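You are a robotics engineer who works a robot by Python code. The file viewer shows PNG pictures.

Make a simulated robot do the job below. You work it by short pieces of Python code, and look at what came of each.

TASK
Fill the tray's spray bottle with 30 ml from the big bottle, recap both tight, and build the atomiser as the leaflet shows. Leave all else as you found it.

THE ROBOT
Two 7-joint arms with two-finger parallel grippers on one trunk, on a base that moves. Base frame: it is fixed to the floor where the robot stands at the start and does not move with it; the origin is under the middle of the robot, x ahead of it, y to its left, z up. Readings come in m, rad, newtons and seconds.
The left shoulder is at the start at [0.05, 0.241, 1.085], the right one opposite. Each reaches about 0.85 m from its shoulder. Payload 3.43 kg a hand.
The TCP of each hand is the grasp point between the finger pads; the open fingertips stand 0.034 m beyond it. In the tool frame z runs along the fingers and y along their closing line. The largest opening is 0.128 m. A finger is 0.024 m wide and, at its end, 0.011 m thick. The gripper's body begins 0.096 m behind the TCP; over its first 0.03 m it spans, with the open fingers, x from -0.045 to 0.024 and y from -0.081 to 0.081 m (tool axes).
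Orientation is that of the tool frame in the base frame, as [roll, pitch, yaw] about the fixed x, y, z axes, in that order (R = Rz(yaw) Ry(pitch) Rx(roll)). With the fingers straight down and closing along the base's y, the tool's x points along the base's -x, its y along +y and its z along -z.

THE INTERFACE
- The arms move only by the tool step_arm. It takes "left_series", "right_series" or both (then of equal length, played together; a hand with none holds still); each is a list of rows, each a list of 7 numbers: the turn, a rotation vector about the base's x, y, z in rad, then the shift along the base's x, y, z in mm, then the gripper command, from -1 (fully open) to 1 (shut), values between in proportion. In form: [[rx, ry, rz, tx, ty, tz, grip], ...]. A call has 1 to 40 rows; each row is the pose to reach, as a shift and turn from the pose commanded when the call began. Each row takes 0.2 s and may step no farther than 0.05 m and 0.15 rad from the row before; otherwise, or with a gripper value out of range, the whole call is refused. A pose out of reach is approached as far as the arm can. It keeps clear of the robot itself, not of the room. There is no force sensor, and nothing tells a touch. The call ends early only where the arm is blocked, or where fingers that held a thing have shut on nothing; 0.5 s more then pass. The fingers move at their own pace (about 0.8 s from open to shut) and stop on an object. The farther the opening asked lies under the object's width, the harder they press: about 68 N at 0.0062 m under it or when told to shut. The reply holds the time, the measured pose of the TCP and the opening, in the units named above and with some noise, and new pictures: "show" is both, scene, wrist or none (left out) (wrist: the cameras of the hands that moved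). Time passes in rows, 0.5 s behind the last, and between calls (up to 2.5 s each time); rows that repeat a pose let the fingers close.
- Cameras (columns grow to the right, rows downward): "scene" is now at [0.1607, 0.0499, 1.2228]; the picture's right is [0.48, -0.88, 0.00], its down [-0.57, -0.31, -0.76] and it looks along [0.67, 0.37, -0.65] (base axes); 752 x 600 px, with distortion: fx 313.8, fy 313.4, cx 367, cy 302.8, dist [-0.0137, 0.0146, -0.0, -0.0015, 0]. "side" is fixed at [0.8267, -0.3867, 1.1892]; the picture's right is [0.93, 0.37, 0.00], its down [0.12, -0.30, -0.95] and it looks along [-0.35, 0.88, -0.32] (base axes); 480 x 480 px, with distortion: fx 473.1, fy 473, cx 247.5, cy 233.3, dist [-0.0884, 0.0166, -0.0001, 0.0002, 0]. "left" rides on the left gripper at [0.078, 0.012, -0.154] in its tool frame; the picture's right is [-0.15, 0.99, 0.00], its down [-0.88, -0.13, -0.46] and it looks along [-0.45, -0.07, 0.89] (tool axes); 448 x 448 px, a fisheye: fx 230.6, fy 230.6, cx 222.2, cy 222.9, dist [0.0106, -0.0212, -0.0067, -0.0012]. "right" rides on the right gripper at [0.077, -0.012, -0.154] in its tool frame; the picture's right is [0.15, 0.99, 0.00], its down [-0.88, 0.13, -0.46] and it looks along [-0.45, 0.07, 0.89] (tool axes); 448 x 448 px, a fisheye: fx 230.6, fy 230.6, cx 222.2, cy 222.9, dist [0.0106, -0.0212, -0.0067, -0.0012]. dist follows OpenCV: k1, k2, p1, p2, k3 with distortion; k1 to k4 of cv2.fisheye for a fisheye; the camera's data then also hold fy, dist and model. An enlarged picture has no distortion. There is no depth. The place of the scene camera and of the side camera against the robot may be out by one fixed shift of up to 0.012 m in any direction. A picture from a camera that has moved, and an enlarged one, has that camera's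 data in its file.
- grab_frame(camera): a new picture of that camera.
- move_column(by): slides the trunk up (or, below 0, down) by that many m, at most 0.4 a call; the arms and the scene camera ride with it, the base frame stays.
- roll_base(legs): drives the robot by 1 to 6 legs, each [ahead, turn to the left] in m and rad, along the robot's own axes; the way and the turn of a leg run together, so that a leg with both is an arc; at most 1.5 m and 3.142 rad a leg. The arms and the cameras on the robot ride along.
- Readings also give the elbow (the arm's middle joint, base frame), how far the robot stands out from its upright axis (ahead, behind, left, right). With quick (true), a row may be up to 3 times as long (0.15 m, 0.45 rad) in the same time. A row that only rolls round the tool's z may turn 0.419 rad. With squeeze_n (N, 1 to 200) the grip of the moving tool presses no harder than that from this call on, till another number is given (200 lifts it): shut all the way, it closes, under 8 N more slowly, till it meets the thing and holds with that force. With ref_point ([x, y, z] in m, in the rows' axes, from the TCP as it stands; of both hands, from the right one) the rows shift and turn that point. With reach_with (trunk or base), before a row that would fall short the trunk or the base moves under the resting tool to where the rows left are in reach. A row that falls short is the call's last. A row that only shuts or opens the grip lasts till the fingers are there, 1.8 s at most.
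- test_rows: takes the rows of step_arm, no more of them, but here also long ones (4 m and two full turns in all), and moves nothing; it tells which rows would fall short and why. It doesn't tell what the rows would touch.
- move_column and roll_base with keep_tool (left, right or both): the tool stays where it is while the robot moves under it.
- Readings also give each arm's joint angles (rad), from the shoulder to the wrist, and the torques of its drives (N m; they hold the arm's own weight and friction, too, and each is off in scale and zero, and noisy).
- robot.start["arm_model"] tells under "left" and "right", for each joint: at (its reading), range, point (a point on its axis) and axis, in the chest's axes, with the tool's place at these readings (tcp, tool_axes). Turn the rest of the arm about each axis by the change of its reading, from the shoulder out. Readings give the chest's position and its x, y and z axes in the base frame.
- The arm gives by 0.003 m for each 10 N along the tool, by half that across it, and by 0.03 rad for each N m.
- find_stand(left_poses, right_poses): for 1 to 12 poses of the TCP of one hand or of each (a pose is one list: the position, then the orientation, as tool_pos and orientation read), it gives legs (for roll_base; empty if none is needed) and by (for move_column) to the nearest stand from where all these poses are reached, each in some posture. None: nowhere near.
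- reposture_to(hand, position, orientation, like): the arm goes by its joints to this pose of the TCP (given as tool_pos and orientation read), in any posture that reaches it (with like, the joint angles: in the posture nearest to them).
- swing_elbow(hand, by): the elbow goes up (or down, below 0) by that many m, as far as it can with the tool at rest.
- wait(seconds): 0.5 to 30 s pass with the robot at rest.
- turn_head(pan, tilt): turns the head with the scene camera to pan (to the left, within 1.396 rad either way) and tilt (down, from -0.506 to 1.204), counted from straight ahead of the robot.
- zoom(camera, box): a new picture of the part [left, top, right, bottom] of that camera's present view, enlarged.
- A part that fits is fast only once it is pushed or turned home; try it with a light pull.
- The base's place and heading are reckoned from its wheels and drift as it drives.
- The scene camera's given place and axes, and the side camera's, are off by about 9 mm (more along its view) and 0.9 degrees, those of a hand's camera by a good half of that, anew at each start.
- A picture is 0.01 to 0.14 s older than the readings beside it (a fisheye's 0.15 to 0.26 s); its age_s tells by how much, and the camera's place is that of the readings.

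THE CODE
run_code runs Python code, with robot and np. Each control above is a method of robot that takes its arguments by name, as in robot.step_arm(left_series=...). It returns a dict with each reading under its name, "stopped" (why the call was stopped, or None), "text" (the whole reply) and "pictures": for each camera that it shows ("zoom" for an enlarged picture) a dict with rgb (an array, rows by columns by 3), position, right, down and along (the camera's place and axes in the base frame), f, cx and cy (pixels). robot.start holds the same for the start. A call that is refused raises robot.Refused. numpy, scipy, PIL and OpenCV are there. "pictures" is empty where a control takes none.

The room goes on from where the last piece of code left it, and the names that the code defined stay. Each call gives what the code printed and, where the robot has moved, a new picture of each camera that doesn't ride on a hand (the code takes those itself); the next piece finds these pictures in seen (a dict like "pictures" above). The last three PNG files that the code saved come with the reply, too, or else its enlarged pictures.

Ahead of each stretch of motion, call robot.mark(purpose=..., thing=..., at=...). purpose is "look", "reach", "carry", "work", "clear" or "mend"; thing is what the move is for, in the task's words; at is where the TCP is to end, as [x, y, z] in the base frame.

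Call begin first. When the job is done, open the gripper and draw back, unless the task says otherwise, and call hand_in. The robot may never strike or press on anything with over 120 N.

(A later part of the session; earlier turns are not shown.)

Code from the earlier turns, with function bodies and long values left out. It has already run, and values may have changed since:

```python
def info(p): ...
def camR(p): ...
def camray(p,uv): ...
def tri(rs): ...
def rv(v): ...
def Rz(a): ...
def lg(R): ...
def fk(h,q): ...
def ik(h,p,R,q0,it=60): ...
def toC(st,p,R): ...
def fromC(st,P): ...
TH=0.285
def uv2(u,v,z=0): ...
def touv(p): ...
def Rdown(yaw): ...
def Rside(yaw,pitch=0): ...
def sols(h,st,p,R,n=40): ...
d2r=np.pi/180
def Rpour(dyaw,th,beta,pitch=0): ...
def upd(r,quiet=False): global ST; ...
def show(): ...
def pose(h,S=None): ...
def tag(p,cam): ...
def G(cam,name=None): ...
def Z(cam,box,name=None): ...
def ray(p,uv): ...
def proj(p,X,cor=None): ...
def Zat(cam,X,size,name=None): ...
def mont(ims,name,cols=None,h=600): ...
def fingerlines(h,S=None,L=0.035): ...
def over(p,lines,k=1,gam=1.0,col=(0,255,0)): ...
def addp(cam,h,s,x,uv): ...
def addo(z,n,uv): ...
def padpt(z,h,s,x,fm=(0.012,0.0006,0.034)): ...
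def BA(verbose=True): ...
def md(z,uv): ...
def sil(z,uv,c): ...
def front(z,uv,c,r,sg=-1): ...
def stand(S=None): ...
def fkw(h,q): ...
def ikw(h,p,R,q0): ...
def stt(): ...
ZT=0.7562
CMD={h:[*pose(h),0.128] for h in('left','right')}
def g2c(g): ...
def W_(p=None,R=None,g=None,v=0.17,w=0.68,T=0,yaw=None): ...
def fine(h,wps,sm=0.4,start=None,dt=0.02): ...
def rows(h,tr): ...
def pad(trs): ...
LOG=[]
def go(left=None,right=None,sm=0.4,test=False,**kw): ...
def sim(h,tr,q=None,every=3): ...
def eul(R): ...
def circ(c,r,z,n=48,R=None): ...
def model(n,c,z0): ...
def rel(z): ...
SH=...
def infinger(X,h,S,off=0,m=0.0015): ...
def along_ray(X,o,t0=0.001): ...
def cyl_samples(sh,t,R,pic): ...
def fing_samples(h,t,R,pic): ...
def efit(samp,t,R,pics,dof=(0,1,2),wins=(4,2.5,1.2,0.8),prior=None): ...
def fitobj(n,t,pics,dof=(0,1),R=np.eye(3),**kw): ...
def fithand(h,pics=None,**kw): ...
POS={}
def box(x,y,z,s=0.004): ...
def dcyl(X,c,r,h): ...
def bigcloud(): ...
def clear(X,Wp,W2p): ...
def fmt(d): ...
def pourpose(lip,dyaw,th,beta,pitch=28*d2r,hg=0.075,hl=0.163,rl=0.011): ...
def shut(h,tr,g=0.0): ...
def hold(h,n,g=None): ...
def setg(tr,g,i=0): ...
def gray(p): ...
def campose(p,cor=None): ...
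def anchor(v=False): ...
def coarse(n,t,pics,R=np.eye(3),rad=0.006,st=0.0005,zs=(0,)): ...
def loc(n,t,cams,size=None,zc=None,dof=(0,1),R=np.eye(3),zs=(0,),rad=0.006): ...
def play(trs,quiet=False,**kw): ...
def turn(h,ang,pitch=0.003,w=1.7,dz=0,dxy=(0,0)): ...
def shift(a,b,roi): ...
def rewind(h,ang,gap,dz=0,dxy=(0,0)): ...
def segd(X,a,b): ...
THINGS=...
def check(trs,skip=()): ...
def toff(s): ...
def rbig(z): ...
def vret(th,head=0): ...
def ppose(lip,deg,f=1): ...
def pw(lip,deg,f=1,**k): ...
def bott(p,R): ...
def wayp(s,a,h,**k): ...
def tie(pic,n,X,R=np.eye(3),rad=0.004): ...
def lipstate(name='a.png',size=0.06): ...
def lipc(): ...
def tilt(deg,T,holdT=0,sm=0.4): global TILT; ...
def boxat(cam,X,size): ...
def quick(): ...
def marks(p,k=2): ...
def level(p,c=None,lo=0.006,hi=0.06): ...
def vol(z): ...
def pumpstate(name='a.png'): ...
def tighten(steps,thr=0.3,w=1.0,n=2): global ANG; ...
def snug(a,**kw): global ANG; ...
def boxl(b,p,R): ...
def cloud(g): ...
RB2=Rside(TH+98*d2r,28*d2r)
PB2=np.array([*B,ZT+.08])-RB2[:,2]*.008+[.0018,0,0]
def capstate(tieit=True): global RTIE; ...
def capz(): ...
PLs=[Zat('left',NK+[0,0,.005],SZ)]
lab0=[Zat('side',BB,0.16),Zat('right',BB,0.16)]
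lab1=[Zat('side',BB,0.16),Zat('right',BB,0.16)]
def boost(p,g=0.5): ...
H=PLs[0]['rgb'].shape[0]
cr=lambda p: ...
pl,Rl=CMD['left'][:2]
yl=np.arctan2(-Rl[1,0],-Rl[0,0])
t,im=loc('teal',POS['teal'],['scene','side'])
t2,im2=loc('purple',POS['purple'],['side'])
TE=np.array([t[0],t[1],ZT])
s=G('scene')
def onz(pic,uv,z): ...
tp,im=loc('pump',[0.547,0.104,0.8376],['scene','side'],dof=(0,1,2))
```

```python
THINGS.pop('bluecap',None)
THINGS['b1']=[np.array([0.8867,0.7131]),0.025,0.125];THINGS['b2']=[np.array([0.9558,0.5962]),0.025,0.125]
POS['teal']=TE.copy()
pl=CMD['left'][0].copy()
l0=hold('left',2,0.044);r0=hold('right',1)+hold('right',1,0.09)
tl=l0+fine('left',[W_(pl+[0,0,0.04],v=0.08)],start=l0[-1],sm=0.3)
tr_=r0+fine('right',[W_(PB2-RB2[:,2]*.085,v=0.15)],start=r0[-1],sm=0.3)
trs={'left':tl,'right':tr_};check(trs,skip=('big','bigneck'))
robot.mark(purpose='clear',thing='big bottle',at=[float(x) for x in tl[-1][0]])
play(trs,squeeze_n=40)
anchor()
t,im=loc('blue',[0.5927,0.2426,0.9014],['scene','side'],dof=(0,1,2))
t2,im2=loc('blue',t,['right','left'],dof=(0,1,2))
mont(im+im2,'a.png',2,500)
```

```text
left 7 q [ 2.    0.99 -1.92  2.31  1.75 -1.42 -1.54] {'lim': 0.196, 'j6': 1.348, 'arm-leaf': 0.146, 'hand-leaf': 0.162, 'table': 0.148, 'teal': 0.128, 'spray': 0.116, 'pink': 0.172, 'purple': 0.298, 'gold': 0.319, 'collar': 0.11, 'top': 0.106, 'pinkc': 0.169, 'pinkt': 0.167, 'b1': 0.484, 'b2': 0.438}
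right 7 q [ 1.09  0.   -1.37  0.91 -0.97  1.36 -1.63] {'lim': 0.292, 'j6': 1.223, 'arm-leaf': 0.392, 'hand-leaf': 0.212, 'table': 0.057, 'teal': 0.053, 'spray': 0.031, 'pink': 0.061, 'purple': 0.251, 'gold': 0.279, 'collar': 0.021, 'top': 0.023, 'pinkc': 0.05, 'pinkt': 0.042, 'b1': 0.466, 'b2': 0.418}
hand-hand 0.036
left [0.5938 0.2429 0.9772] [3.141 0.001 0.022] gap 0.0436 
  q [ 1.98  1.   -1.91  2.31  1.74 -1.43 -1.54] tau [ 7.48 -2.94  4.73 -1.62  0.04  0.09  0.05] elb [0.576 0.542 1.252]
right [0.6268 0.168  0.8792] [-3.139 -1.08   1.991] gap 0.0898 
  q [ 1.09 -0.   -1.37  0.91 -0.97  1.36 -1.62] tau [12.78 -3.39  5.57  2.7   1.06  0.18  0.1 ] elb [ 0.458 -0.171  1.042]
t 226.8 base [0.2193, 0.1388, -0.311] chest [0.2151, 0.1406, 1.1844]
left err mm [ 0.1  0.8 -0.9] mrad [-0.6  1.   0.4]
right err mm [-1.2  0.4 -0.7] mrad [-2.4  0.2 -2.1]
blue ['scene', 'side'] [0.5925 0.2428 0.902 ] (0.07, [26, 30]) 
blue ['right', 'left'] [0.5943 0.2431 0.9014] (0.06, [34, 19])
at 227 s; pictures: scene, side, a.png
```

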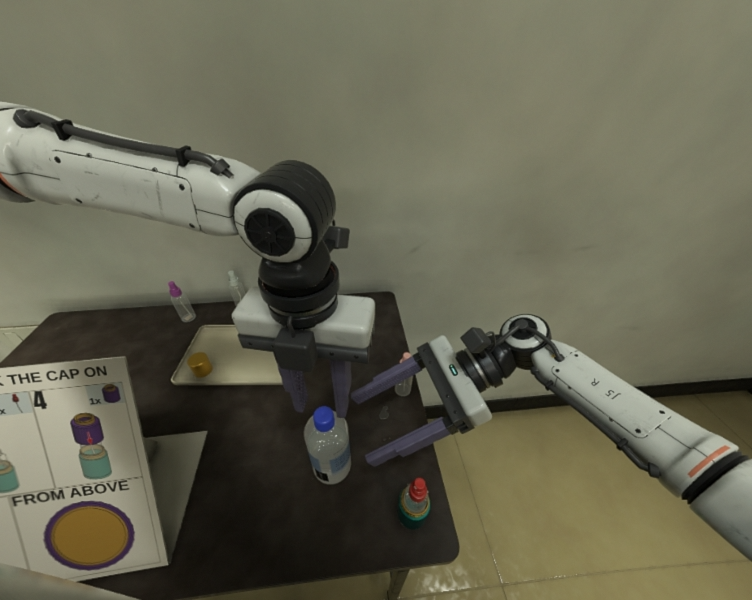

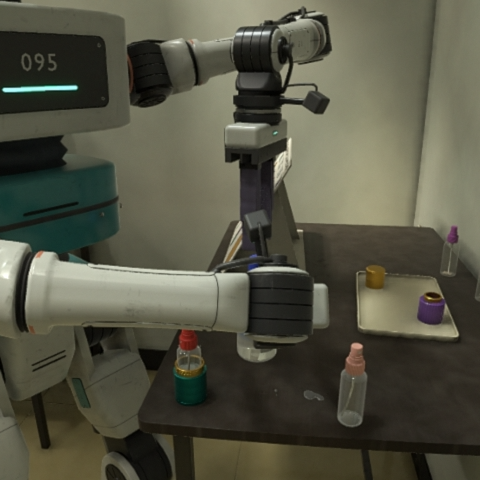

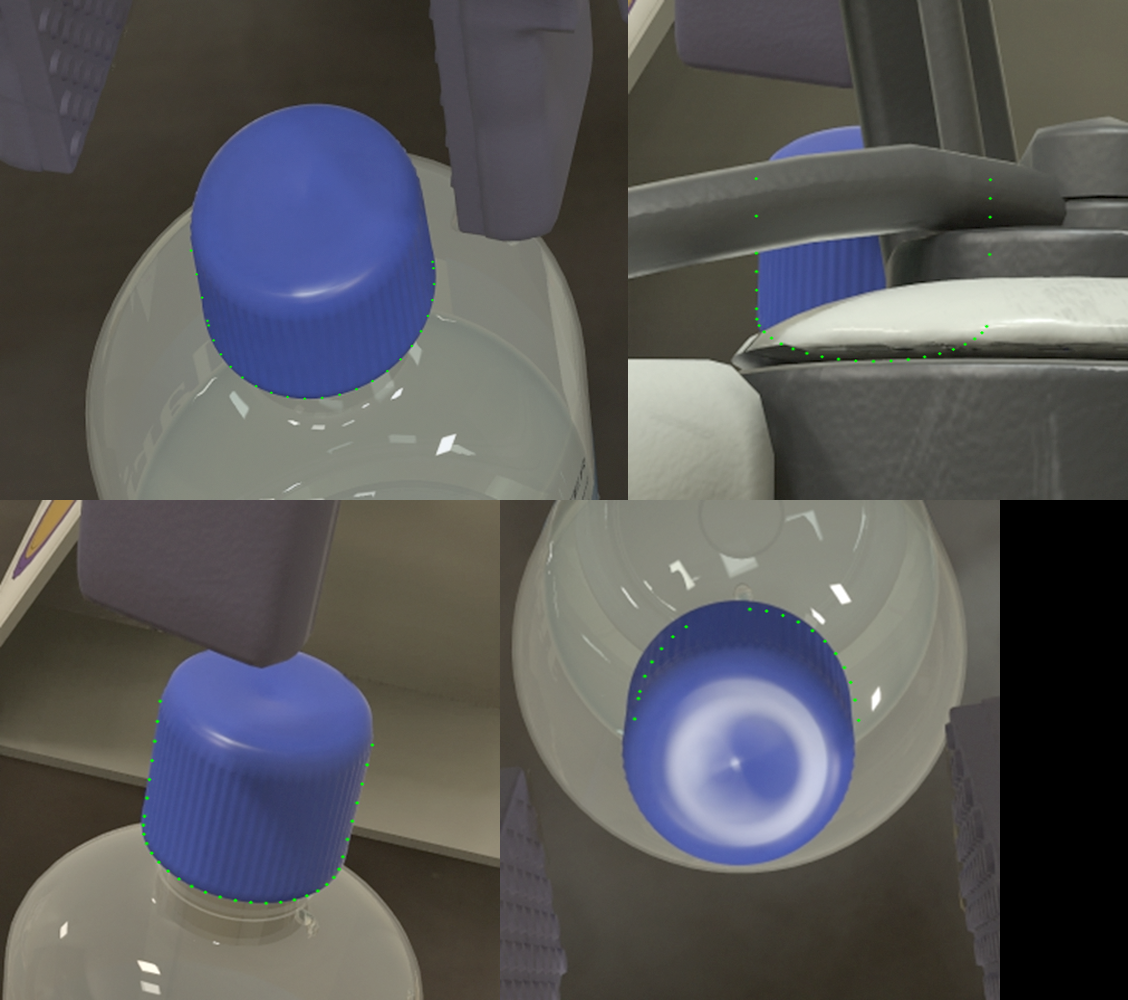

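```python
THINGS['teal'][0]=TE[:2].copy()
RT=Rside(TH+60*d2r,15*d2r);PT=TE+[0.002,0,0.0235]-RT[:,2]*0.016
wr=[W_(uv2(0.645,-0.115,0.895),Rside(TH+92*d2r,27*d2r)),W_(uv2(0.565,-0.165,0.84),Rside(TH+74*d2r,20*d2r),g=0.07),W_(PT-RT[:,2]*0.07,RT),W_(PT-RT[:,2]*0.03,v=0.1)]
PP=POS['purple']+[0.002,0,0.0473];YP=-0.9
wl=[W_([0.70,0.33,0.975],yaw=0.85),W_([0.83,0.445,0.91],yaw=YP+3.12-0.85-0.2),W_(PP+[0,0,0.045],yaw=0.2)]
trs=go(left=wl,right=wr,test=True);check(trs)
```

```text
{'left': 19, 'right': 13} every row is in reach
left 19 q [ 1.67  1.03 -2.08  1.15  1.8  -1.21 -0.52] {'lim': 0.211, 'j6': 1.206, 'arm-leaf': 0.114, 'hand-leaf': 0.13, 'table': 0.063, 'teal': 0.163, 'spray': 0.146, 'pink': 0.176, 'big': 0.049, 'bigneck': 0.02, 'purple': 0.011, 'gold': 0.132, 'collar': 0.136, 'top': 0.127, 'pinkc': 0.168, 'pinkt': 0.161, 'b1': 0.18, 'b2': 0.102}
right 19 q [ 0.47  0.68 -1.21  1.63 -0.87  0.68 -1.77] {'lim': 0.424, 'j6': 0.679, 'arm-leaf': 0.474, 'hand-leaf': 0.288, 'table': 0.015, 'teal': 0.012, 'spray': 0.018, 'pink': 0.066, 'big': 0.039, 'bigneck': 0.057, 'purple': 0.29, 'gold': 0.351, 'collar': 0.022, 'top': 0.023, 'pinkc': 0.057, 'pinkt': 0.053, 'b1': 0.519, 'b2': 0.453}
hand-hand 0.079
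at 227 s; pictures: scene, side
```

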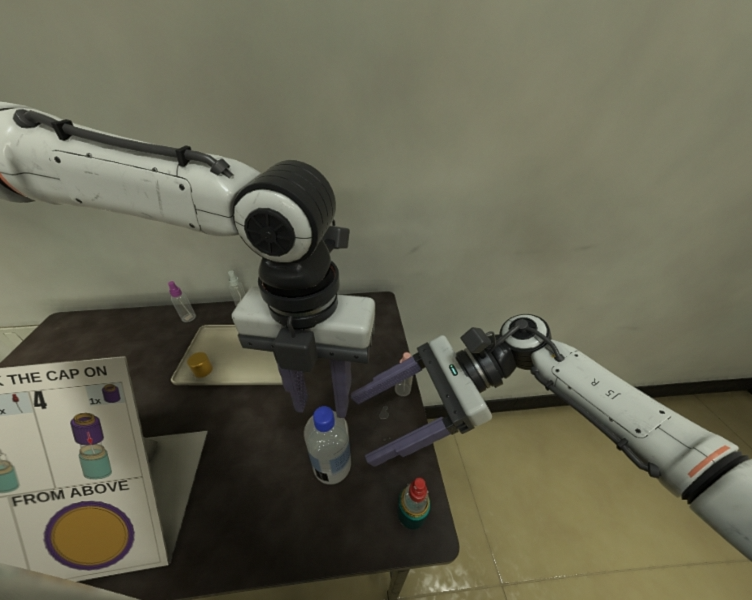

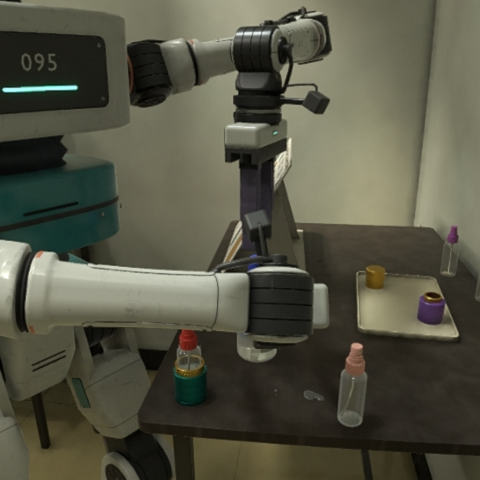

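```python
wl[0]['g']=0.066
trs=go(left=wl,right=wr,test=True)
robot.mark(purpose='reach',thing='purple sleeve of the atomiser',at=[float(x) for x in PP])
play(trs)
anchor()
tp,im=loc('purple',POS['purple']+[0.002,0,0],['left'])
tp3,_=loc('purple',tp,['left'],dof=(0,1,2))
tt,im2=loc('teal',TE+[0.002,0,0],['right'])
tt3,_=loc('teal',tt,['right'],dof=(0,1,2))
t,im3=loc('blue',[0.5927,0.2426,0.9014],['scene','side'],dof=(0,1,2))
tpu,im4=loc('pump',[0.547,0.104,0.8376],['scene','side'],dof=(0,1,2))
mont(im+im2+im3[1:]+im4[1:],'a.png',2,500)
```

```text
{'left': 19, 'right': 13} every row is in reach
left [0.8491 0.4562 0.8535] [3.14  0.003 2.238] gap 0.0644 
  q [ 1.68  1.02 -2.1   1.15  1.82 -1.2  -0.52] tau [11.77 -1.39  4.98 -1.55  0.03  0.2   0.06] elb [0.583 0.541 1.193]
right [0.5384 0.0607 0.7916] [ 3.136 -1.309  1.34 ] gap 0.0715 
  q [ 0.48  0.68 -1.21  1.62 -0.87  0.68 -1.76] tau [6.69 1.82 4.68 4.48 0.7  0.3  0.1 ] elb [ 0.254 -0.314  0.963]
t 231.0 base [0.2193, 0.1388, -0.311] chest [0.2142, 0.1399, 1.1831]
left err mm [-2.4 -3.   0.3] mrad [-1.4 -3.1 -3.6]
right err mm [-0.1 -0.4 -0. ] mrad [-0.3 -1.4  2.4]
purple ['left'] [0.8506 0.4581 0.7609] (0.15, [171]) 
purple ['left'] [0.8505 0.4582 0.7612] (0.15, [171]) 
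teal ['right'] [0.5494 0.1058 0.7562] (0.21, [187]) 
teal ['right'] [0.5488 0.1038 0.7583] (0.1, [185]) 
blue ['scene', 'side'] [0.593 0.243 0.901] (0.05, [29, 37]) 
pump ['scene', 'side'] [0.5473 0.1042 0.8385] (0.16, [51, 57])
at 231 s; pictures: scene, side, a.png
```

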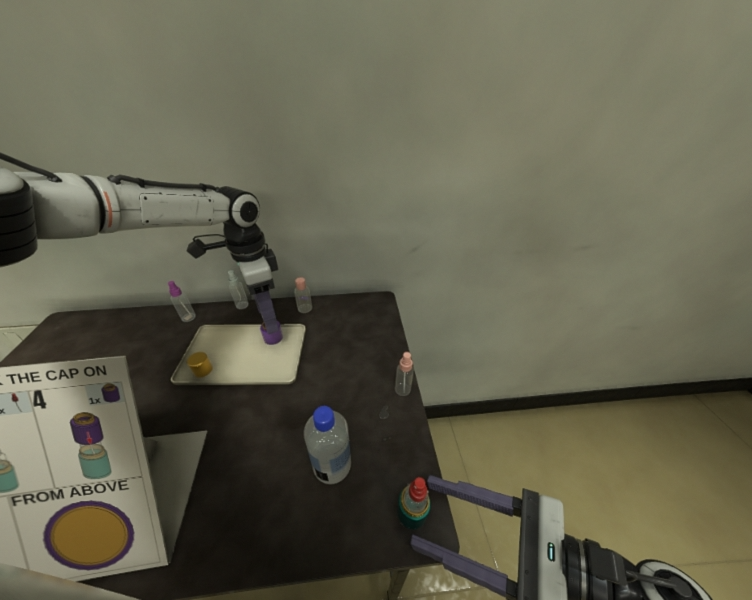

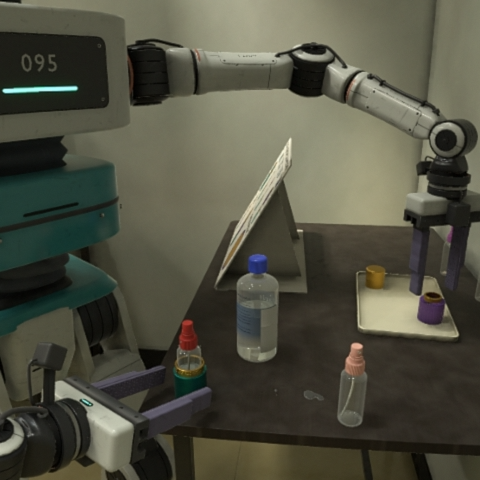

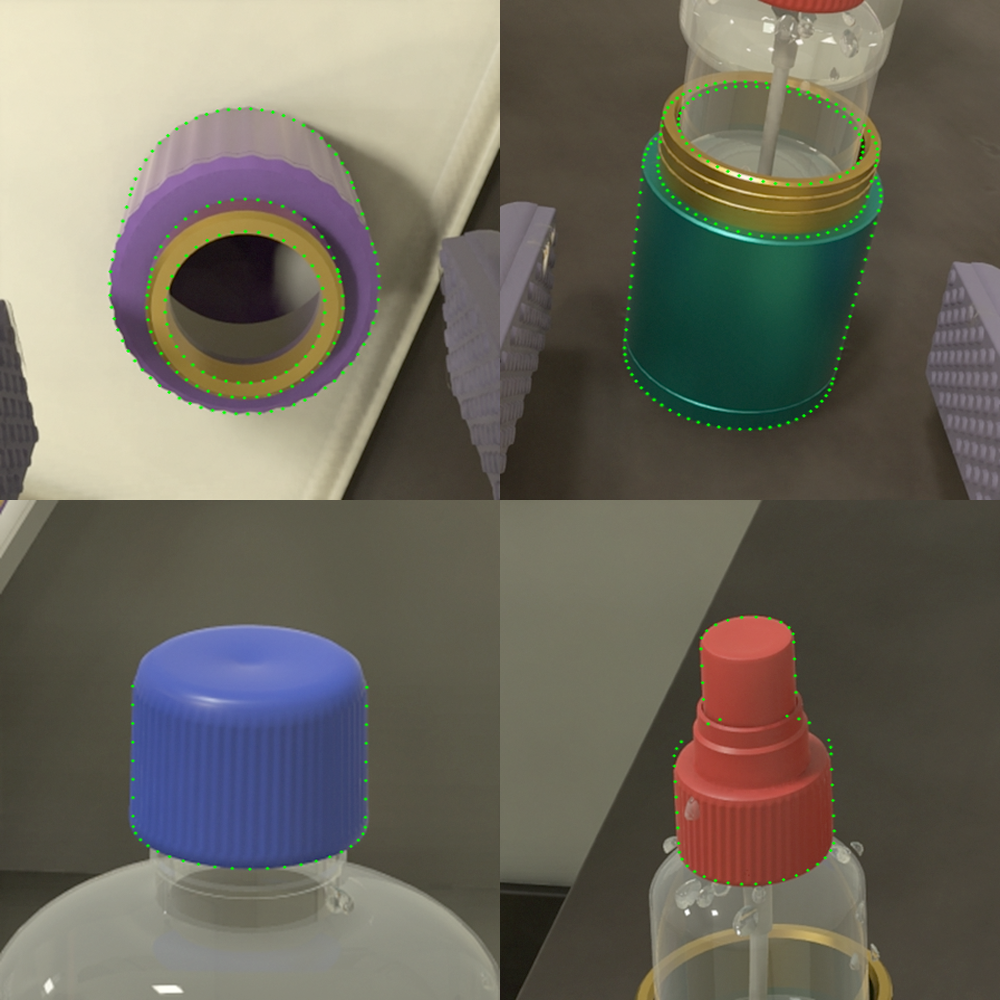

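```python
PP=np.array([0.8506+0.0012,0.4581+0.0018,0.7609+0.0473])
PT=np.array([0.5489,0.1043,ZT+0.0245])-RT[:,2]*0.016
trs=go(left=[W_(PP,v=0.07)],right=[W_(PT,v=0.05)],test=True,sm=0.3);check(trs)
robot.mark(purpose='reach',thing='purple sleeve of the atomiser',at=[float(x) for x in PP])
play(trs)
tp,im=loc('purple',POS['purple']+[0.002,0,0],['left'],dof=(0,1,2));p,R=pose('left');print('tool',((tp-p)@R*1000).round(1))
tt,im2=loc('teal',TE+[0.002,0,0],['right'],dof=(0,1,2));p,R=pose('right');print('tool',((tt+[0,0,.0235]-p)@R*1000).round(1))
mont(im+im2+[Zat('side',TE+[0,0,.03],0.14),Zat('side',POS['purple']+[0,0,.03],0.12)],'a.png',2,500)
```

```text
{'left': 5, 'right': 5} every row is in reach
left 5 q [ 1.57  0.98 -2.1   1.07  1.85 -1.11 -0.56] {'lim': 0.461, 'j6': 1.109, 'arm-leaf': 0.096, 'hand-leaf': 0.199, 'table': 0.018, 'teal': 0.386, 'spray': 0.387, 'pink': 0.258, 'big': 0.238, 'bigneck': 0.256, 'purple': 0.008, 'gold': 0.13, 'collar': 0.388, 'top': 0.39, 'pinkc': 0.258, 'pinkt': 0.258, 'b1': 0.163, 'b2': 0.078}
right 5 q [ 0.49  0.6  -1.24  1.6  -0.9   0.63 -1.74] {'lim': 0.886, 'j6': 0.631, 'arm-leaf': 0.523, 'hand-leaf': 0.315, 'table': 0.008, 'teal': 0.011, 'spray': 0.017, 'pink': 0.15, 'big': 0.094, 'bigneck': 0.112, 'purple': 0.404, 'gold': 0.457, 'collar': 0.022, 'top': 0.025, 'pinkc': 0.154, 'pinkt': 0.158, 'b1': 0.64, 'b2': 0.576}
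hand-hand 0.376
left [0.8522 0.4597 0.8079] [3.14  0.003 2.238] gap 0.0644 
  q [ 1.56  0.98 -2.08  1.08  1.83 -1.11 -0.56] tau [11.59 -0.23  4.77 -2.13  0.09  0.14  0.08] elb [0.59  0.532 1.172]
right [0.5448 0.0905 0.785 ] [ 3.134 -1.31   1.342] gap 0.0715 
  q [ 0.49  0.6  -1.24  1.6  -0.91  0.64 -1.74] tau [6.96 1.4  4.64 5.3  0.64 0.2  0.17] elb [ 0.264 -0.3    0.952]
t 232.4 base [0.2193, 0.1388, -0.311] chest [0.2142, 0.1399, 1.1831]
left err mm [ 0.4 -0.2 -0.3] mrad [-1.4 -3.1 -3.6]
right err mm [-0.4  1.2  0.2] mrad [ 0.5 -2.1  2.5]
purple ['left'] [0.8521 0.4588 0.7603] (0.15, [173]) 
tool [-0.5 -0.7 47.6]
teal ['right'] [0.5494 0.1044 0.7582] (0.08, [185]) 
tool [ 0.6  1.2 15. ]
at 232 s; pictures: scene, side, a.png
```

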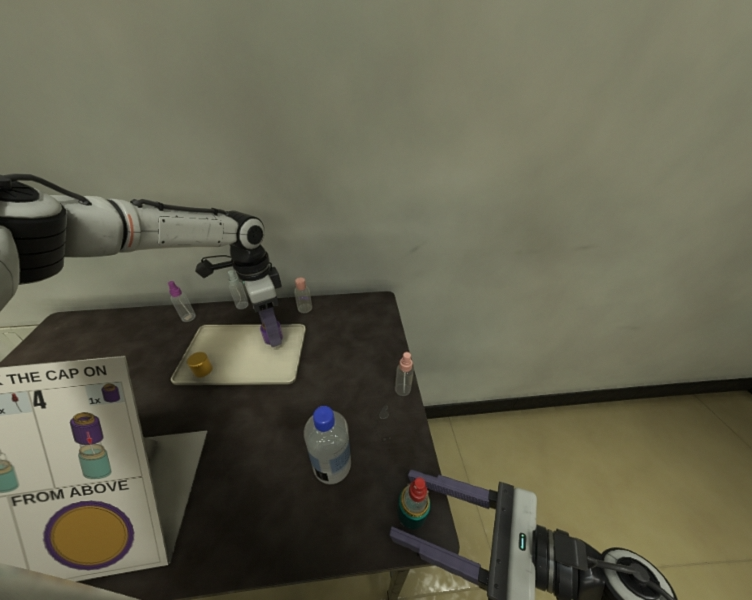

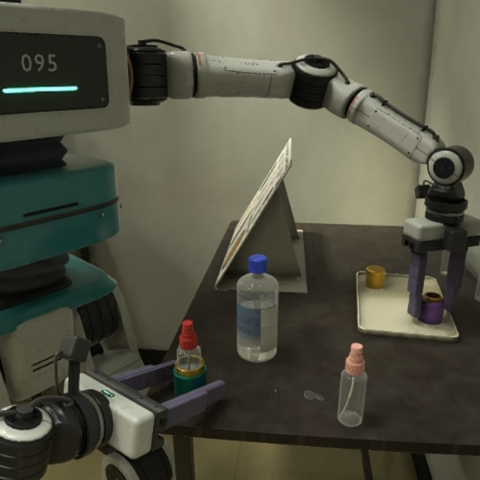

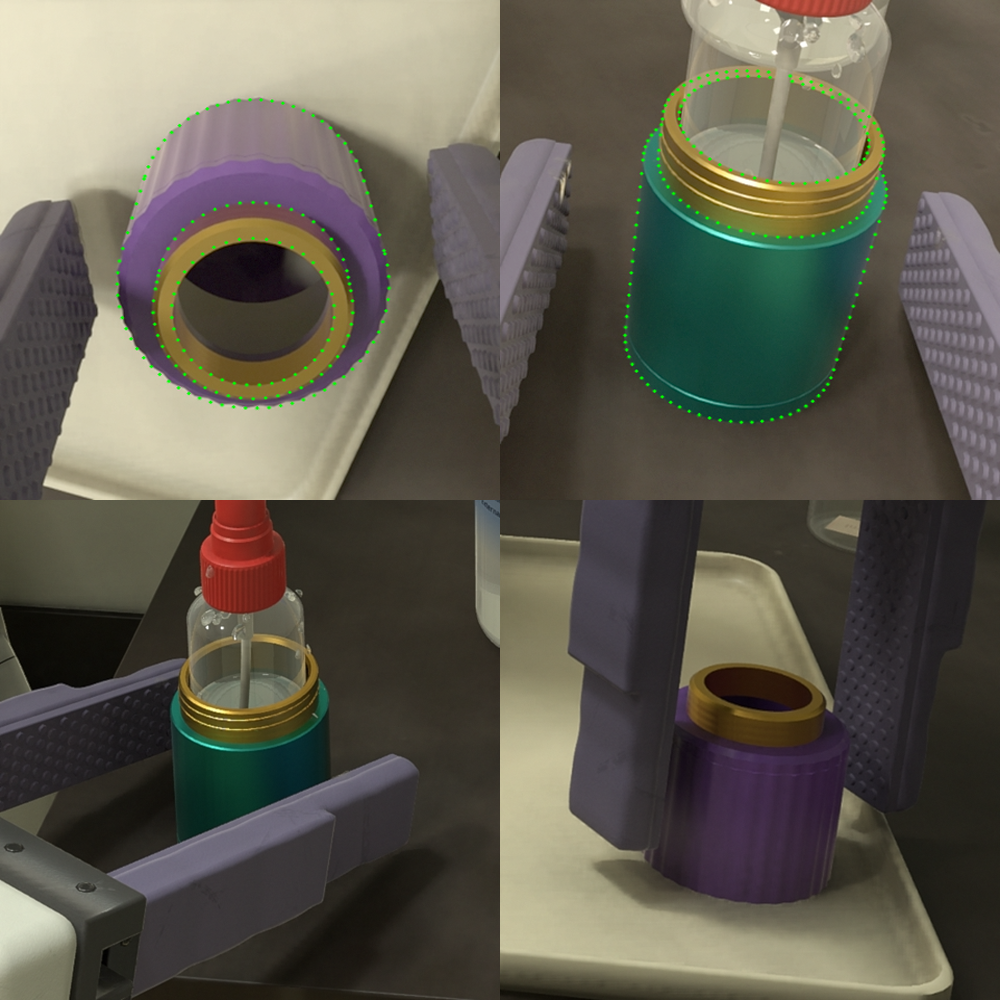

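```python
play({'left':hold('left',1,0.0),'right':hold('right',1,0.0)},squeeze_n=40)
anchor()
tp,im=loc('purple',POS['purple']+[0.002,0,0],['left'],dof=(0,1,2));p,R=pose('left');INH=(tp-p)@R;print('tool',(INH*1000).round(1))
tt,im2=loc('teal',TE+[0.002,0,0],['right'],dof=(0,1,2));p,R=pose('right');print('tool',((tt+[0,0,.0235]-p)@R*1000).round(1))
tw,im3=loc('teal',TE,['scene','side'])
tpu,im4=loc('pump',[0.547,0.104,0.8376],['scene','side'],dof=(0,1,2))
REF={c:Zat(c,tw+[0,0,0.06],0.15) for c in('scene','side','right')}
mont(im+im2+im3,'a.png',2,500)
HV=np.array([tw[0]+0.002,tw[1],0.879+0.0476])
wl=[W_(PP+[-0.002,-0.003,0.035],v=0.1),W_([0.725,0.255,0.96],yaw=0.9),W_([0.62,0.135,0.962],yaw=0.5),W_(HV+[0,0,0.018],yaw=0.3,v=0.13),W_(HV,v=0.05)]
trs=go(left=wl,test=True);check(trs,skip=('purple',))
```

```text
left [0.8523 0.4599 0.8077] [3.14  0.003 2.238] gap 0.0447 
  q [ 1.56  0.98 -2.08  1.08  1.83 -1.11 -0.56] tau [11.08 -0.92  4.78 -2.48  0.18  0.08 -0.03] elb [0.59  0.532 1.172]
right [0.5459 0.0907 0.7864] [ 3.132 -1.308  1.341] gap 0.0436 
  q [ 0.49  0.6  -1.24  1.6  -0.91  0.63 -1.74] tau [6.24 0.34 4.77 4.43 0.66 0.19 0.17] elb [ 0.264 -0.3    0.952]
t 233.9 base [0.2193, 0.1388, -0.311] chest [0.2142, 0.1399, 1.1831]
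left err mm [ 0.5 -0.  -0.5] mrad [-1.4 -3.1 -3.6]
right err mm [0.7 1.4 1.6] mrad [-1.5 -2.2 -0.5]
purple ['left'] [0.8525 0.4598 0.7606] (0.15, [151]) 
tool [-0.1  0.1 47.1]
teal ['right'] [0.5494 0.1048 0.7595] (0.1, [160]) 
tool [ 0.5  0.1 15. ]
teal ['scene', 'side'] [0.5473 0.1044 0.7562] (0.22, [160, 133]) 
pump ['scene', 'side'] [0.5471 0.1042 0.8384] (0.18, [51, 59]) 
{'left': 22} every row is in reach
left 22 q [ 1.97  0.39 -2.03  2.13  1.74 -1.13  2.73] {'lim': 0.268, 'j6': 1.125, 'arm-leaf': 0.096, 'hand-leaf': 0.144, 'table': 0.023, 'teal': 0.082, 'spray': 0.057, 'pink': 0.112, 'big': 0.041, 'bigneck': 0.042, 'gold': 0.13, 'collar': 0.039, 'top': 0.022, 'pinkc': 0.098, 'pinkt': 0.087, 'b1': 0.166, 'b2': 0.08}
hand-hand 0.095
at 234 s; pictures: scene, side, a.png
```

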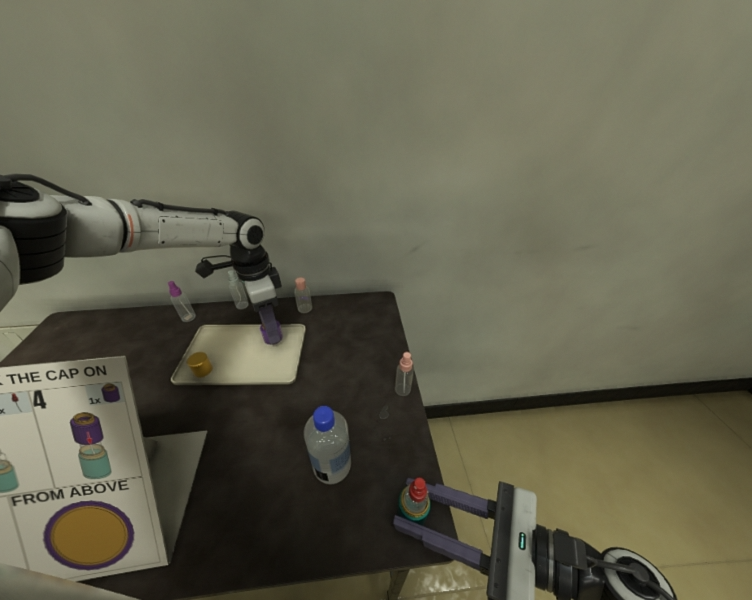

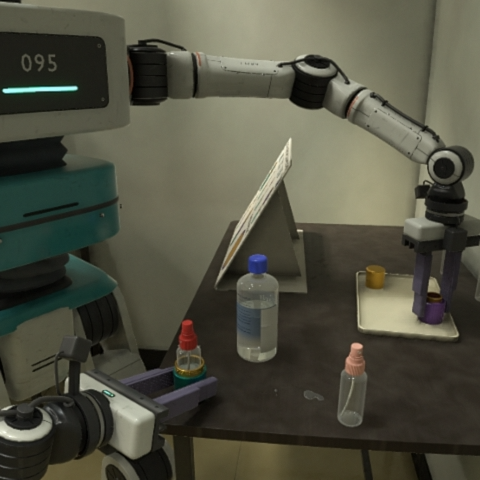

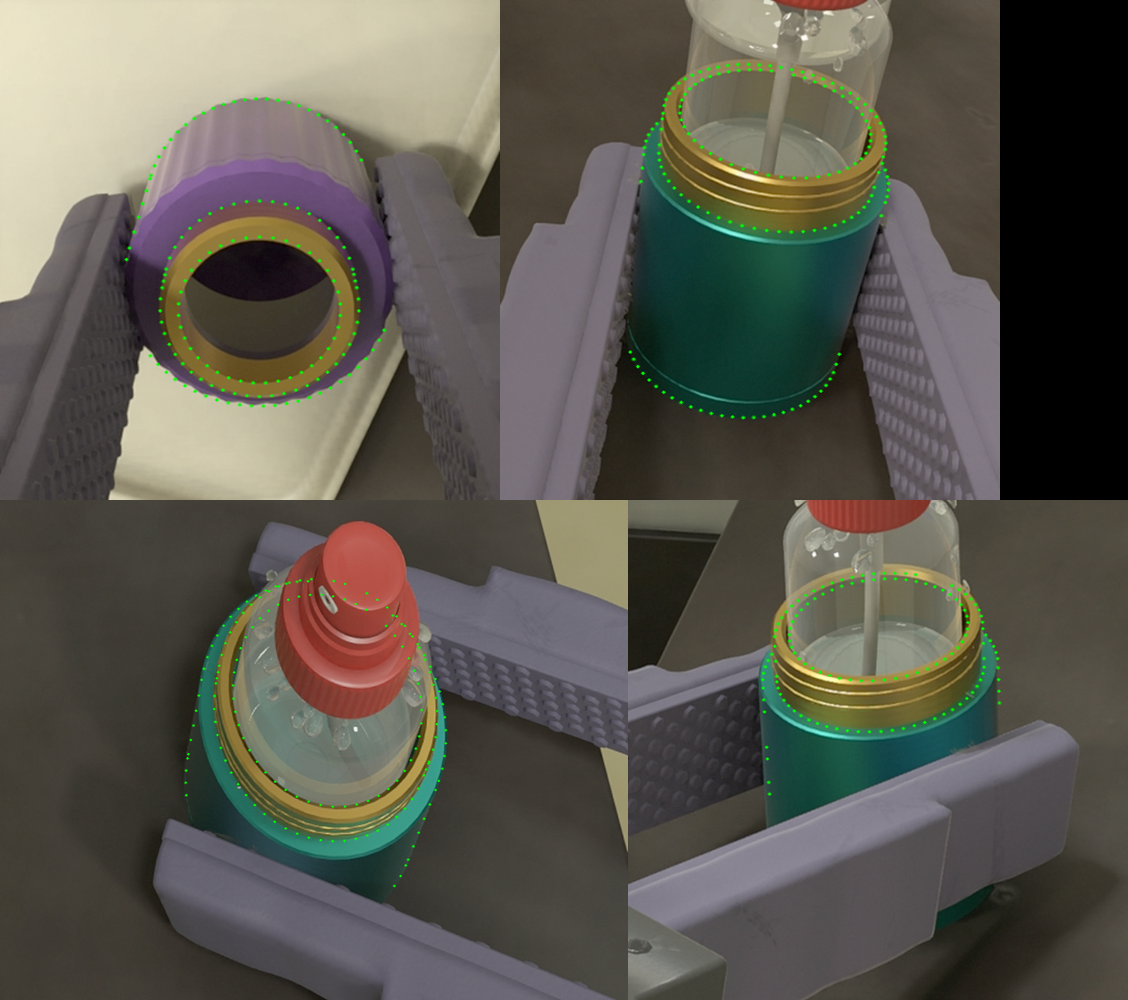

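```python
THINGS.pop('purple')
robot.mark(purpose='carry',thing='purple sleeve of the atomiser',at=[float(HV[0]),float(HV[1]),ZT+0.0447+0.0045+0.0473])
play(trs)
anchor()
tp,im=loc('purple',pose('left')[0]-[0,0,0.0471],['left'],dof=(0,1,2));p,R=pose('left');print('tool',(((tp-p)@R)*1000).round(1))
ts,im2=loc('purple',tp-[0.002,0,0],['side'],dof=(0,1,2))
tsr,im3=loc('purple',tp,['right'],dof=(0,1,2),zs=(0,0.002,0.004))
tpr,im4=loc('pump',[0.549,0.1045,0.841],['right'],dof=(0,1,2))
ttr,im5=loc('teal',tt,['right'],dof=(0,1,2))
X=np.array([0.547,0.104,0.86])
mont(im+im2+im3+im4+[Zat('scene',X,0.15),Zat('left',X,0.12)],'a.png',3,500)
```

```text
left [0.548  0.1037 0.9284] [ 3.138  0.004 -2.346] gap 0.0447 
  q [ 1.98  0.37 -2.05  2.13  1.75 -1.12  2.73] tau [ 9.88  0.1   5.04 -1.45  0.03  0.16  0.03] elb [0.627 0.36  1.293]
right [0.546  0.0907 0.7864] [ 3.132 -1.308  1.341] gap 0.0436 
  q [ 0.49  0.6  -1.24  1.6  -0.91  0.63 -1.74] tau [6.72 0.6  4.4  4.69 0.62 0.22 0.17] elb [ 0.264 -0.3    0.952]
t 238.7 base [0.2193, 0.1388, -0.311] chest [0.2142, 0.1399, 1.1831]
left err mm [-1.3 -0.7  1.8] mrad [ 5.4 -0.2 -4.4]
purple ['left'] [0.5481 0.1041 0.8812] (0.16, [151]) 
tool [-0.2  0.  47.2]
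purple ['side'] [0.5492 0.0988 0.8828] (0.09, [100]) 
purple ['right'] [0.548  0.1002 0.8834] (0.14, [108]) 
pump ['right'] [0.5494 0.1053 0.8404] (0.15, [66]) 
teal ['right'] [0.5495 0.1048 0.7596] (0.11, [159])
at 239 s; pictures: scene, side, a.png
```

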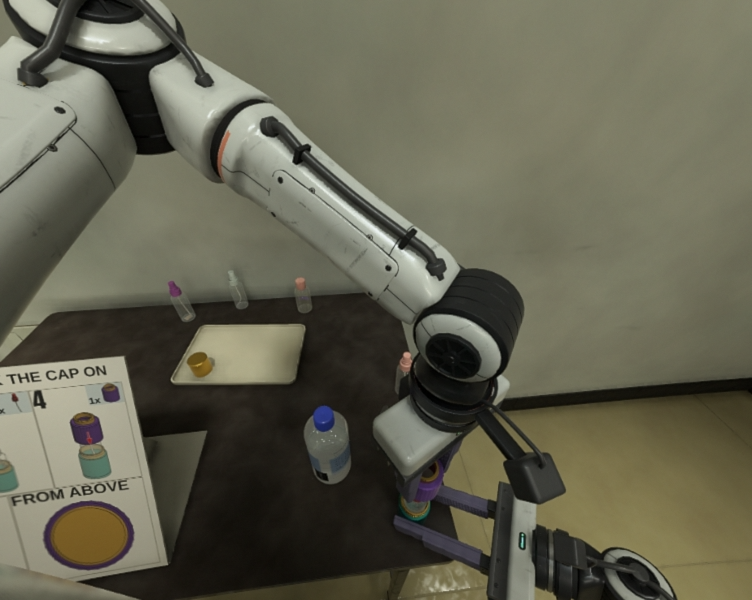

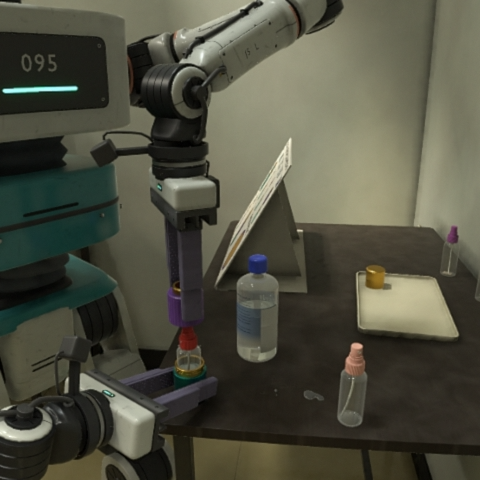

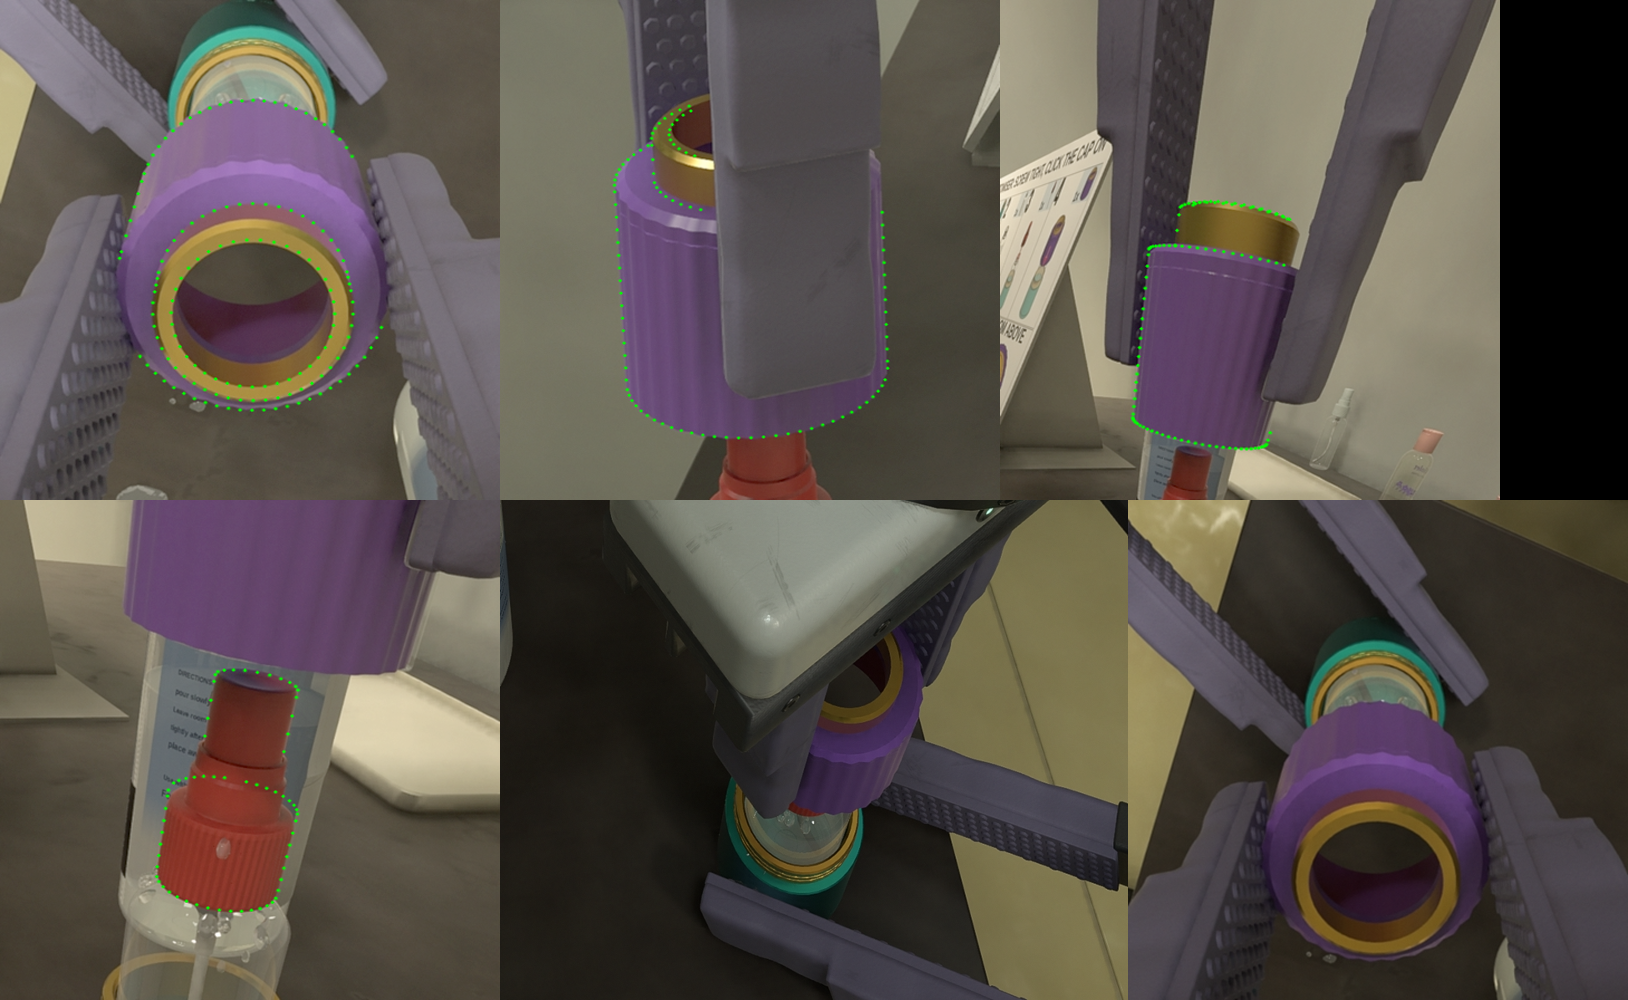

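```python
tj,imj=loc('purple',[0.547,0.103,0.8812],['scene','side'],dof=(0,1,2),rad=0.002)
tj5,_=loc('purple',tj,['scene','side'],dof=(0,1,2,3,4),rad=0.001)
tl,iml=loc('teal',TE+[0.002,0,0],['left'],rad=0.003)
def lat(cam,a,b):
    o=campose(G(cam))[0];da=(a-o)[:2];db=(b-o)[:2];n=np.array([db[1],-db[0]])/np.linalg.norm(db)
    return n,(da@n)/np.linalg.norm(da)*np.linalg.norm(db)
tps,_=loc('pump',tpu,['side'],dof=(0,1,2),rad=0.002);tts,_=loc('teal',tw,['side'],rad=0.002)
for nm,(bs,br) in dict(pump=(tps,tpr),teal=(tts,ttr)).items():
    L=[lat('side',ts,bs),lat('right',tsr,br)];print(nm,[round(l[1]*1000,2) for l in L],np.linalg.solve([l[0] for l in L],[l[1] for l in L])*1000)
print('left cam', (tp-tl)[:2]*1000)
mont(imj+iml,'a.png',3,500)
```

```text
purple ['scene', 'side'] [0.5467 0.1034 0.8812] (0.17, [63, 77]) 
purple ['scene', 'side'] [0.5464 0.1035 0.8813] (0.17, [63, 73]) ('tilt', array([ 0.013, -0.003]))
teal ['left'] [0.5486 0.1044 0.7562] (0.13, [123]) 
pump ['side'] [0.546  0.1057 0.8371] (0.09, [49]) 
teal ['side'] [0.5463 0.1052 0.7562] (0.1, [138]) 
pump [np.float64(-0.78), np.float64(0.48)] [-0.0199 -1.4963]
teal [np.float64(-0.74), np.float64(0.16)] [-0.2214 -1.0776]
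left cam [-0.5111 -0.3547]
at 239 s; pictures: a.png
```

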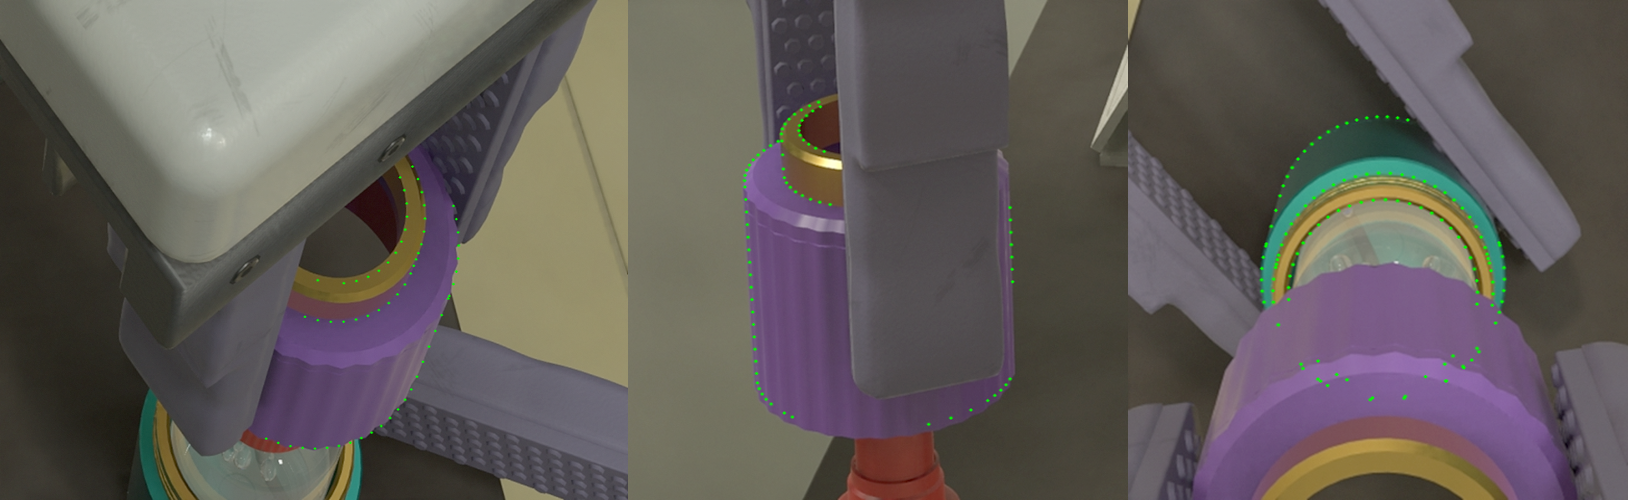

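```python
go(left=[W_([0.5489,0.1048,0.8665],v=0.06)],sm=0.3)
def meas():
    global tp,ts,tsr,ttr,tts
    anchor();p,R=pose('left')
    tp,im=loc('purple',p-[0,0,0.0471],['left'],dof=(0,1,2),rad=0.002);print('tool',(((tp-p)@R)*1000).round(1))
    ts,im2=loc('purple',tp-[0.0014,0.0004,0],['side'],rad=0.002)
    tsr,im3=loc('purple',tp+[0,0,0.002],['right'],dof=(0,1,2),zs=(-0.002,0,0.002),rad=0.003)
    ttr,im5=loc('teal',tt,['right'],dof=(0,1,2),rad=0.002)
    tts,im6=loc('teal',tw,['side'],rad=0.002)
    L=[lat('side',ts,tts),lat('right',tsr,ttr)];print([round(l[1]*1000,2) for l in L],np.linalg.solve([l[0] for l in L],[l[1] for l in L])*1000)
    tj,imj=loc('purple',ts,['scene','side'],dof=(0,1,2),rad=0.002)
    X=np.array([0.547,0.104,0.825])
    mont(im+im2+im3+imj[:1]+[Zat('side',X,0.11),Zat('right',X,0.11)],'a.png',3,500)
meas()
```

```text
left [0.5475 0.1038 0.8658] [-3.137  0.001 -2.347] gap 0.0447 
  q [ 1.87  0.32 -2.16  2.1   1.58 -1.01  2.8 ] tau [10.61 -0.08  4.93 -0.53  0.09  0.17  0.11] elb [0.638 0.344 1.263]
right [0.546  0.0907 0.7864] [ 3.132 -1.308  1.341] gap 0.0436 
  q [ 0.49  0.6  -1.24  1.59 -0.91  0.63 -1.74] tau [7.04 1.06 4.6  4.59 0.65 0.32 0.18] elb [ 0.264 -0.295  0.95 ]
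t 240.3 base [0.2193, 0.1388, -0.311] chest [0.2149, 0.14, 1.184]
left err mm [-1.4 -1.  -0.7] mrad [-2.5 -4.  -5.4]
purple ['left'] [0.5477 0.1041 0.8184] (0.16, [151]) 
tool [-0.3  0.3 47.4]
purple ['side'] [0.546  0.1045 0.8184] (0.13, [87]) 
purple ['right'] [0.5485 0.104  0.8236] (0.12, [119]) 
teal ['right'] [0.5494 0.1045 0.7599] (0.08, [113]) 
teal ['side'] [0.5465 0.105  0.7562] (0.09, [100]) 
[np.float64(-0.67), np.float64(-0.69)] [-0.7491 -0.0547]
purple ['scene', 'side'] [0.5466 0.1038 0.8191] (0.13, [51, 88])
at 240 s; pictures: scene, side, a.png
```

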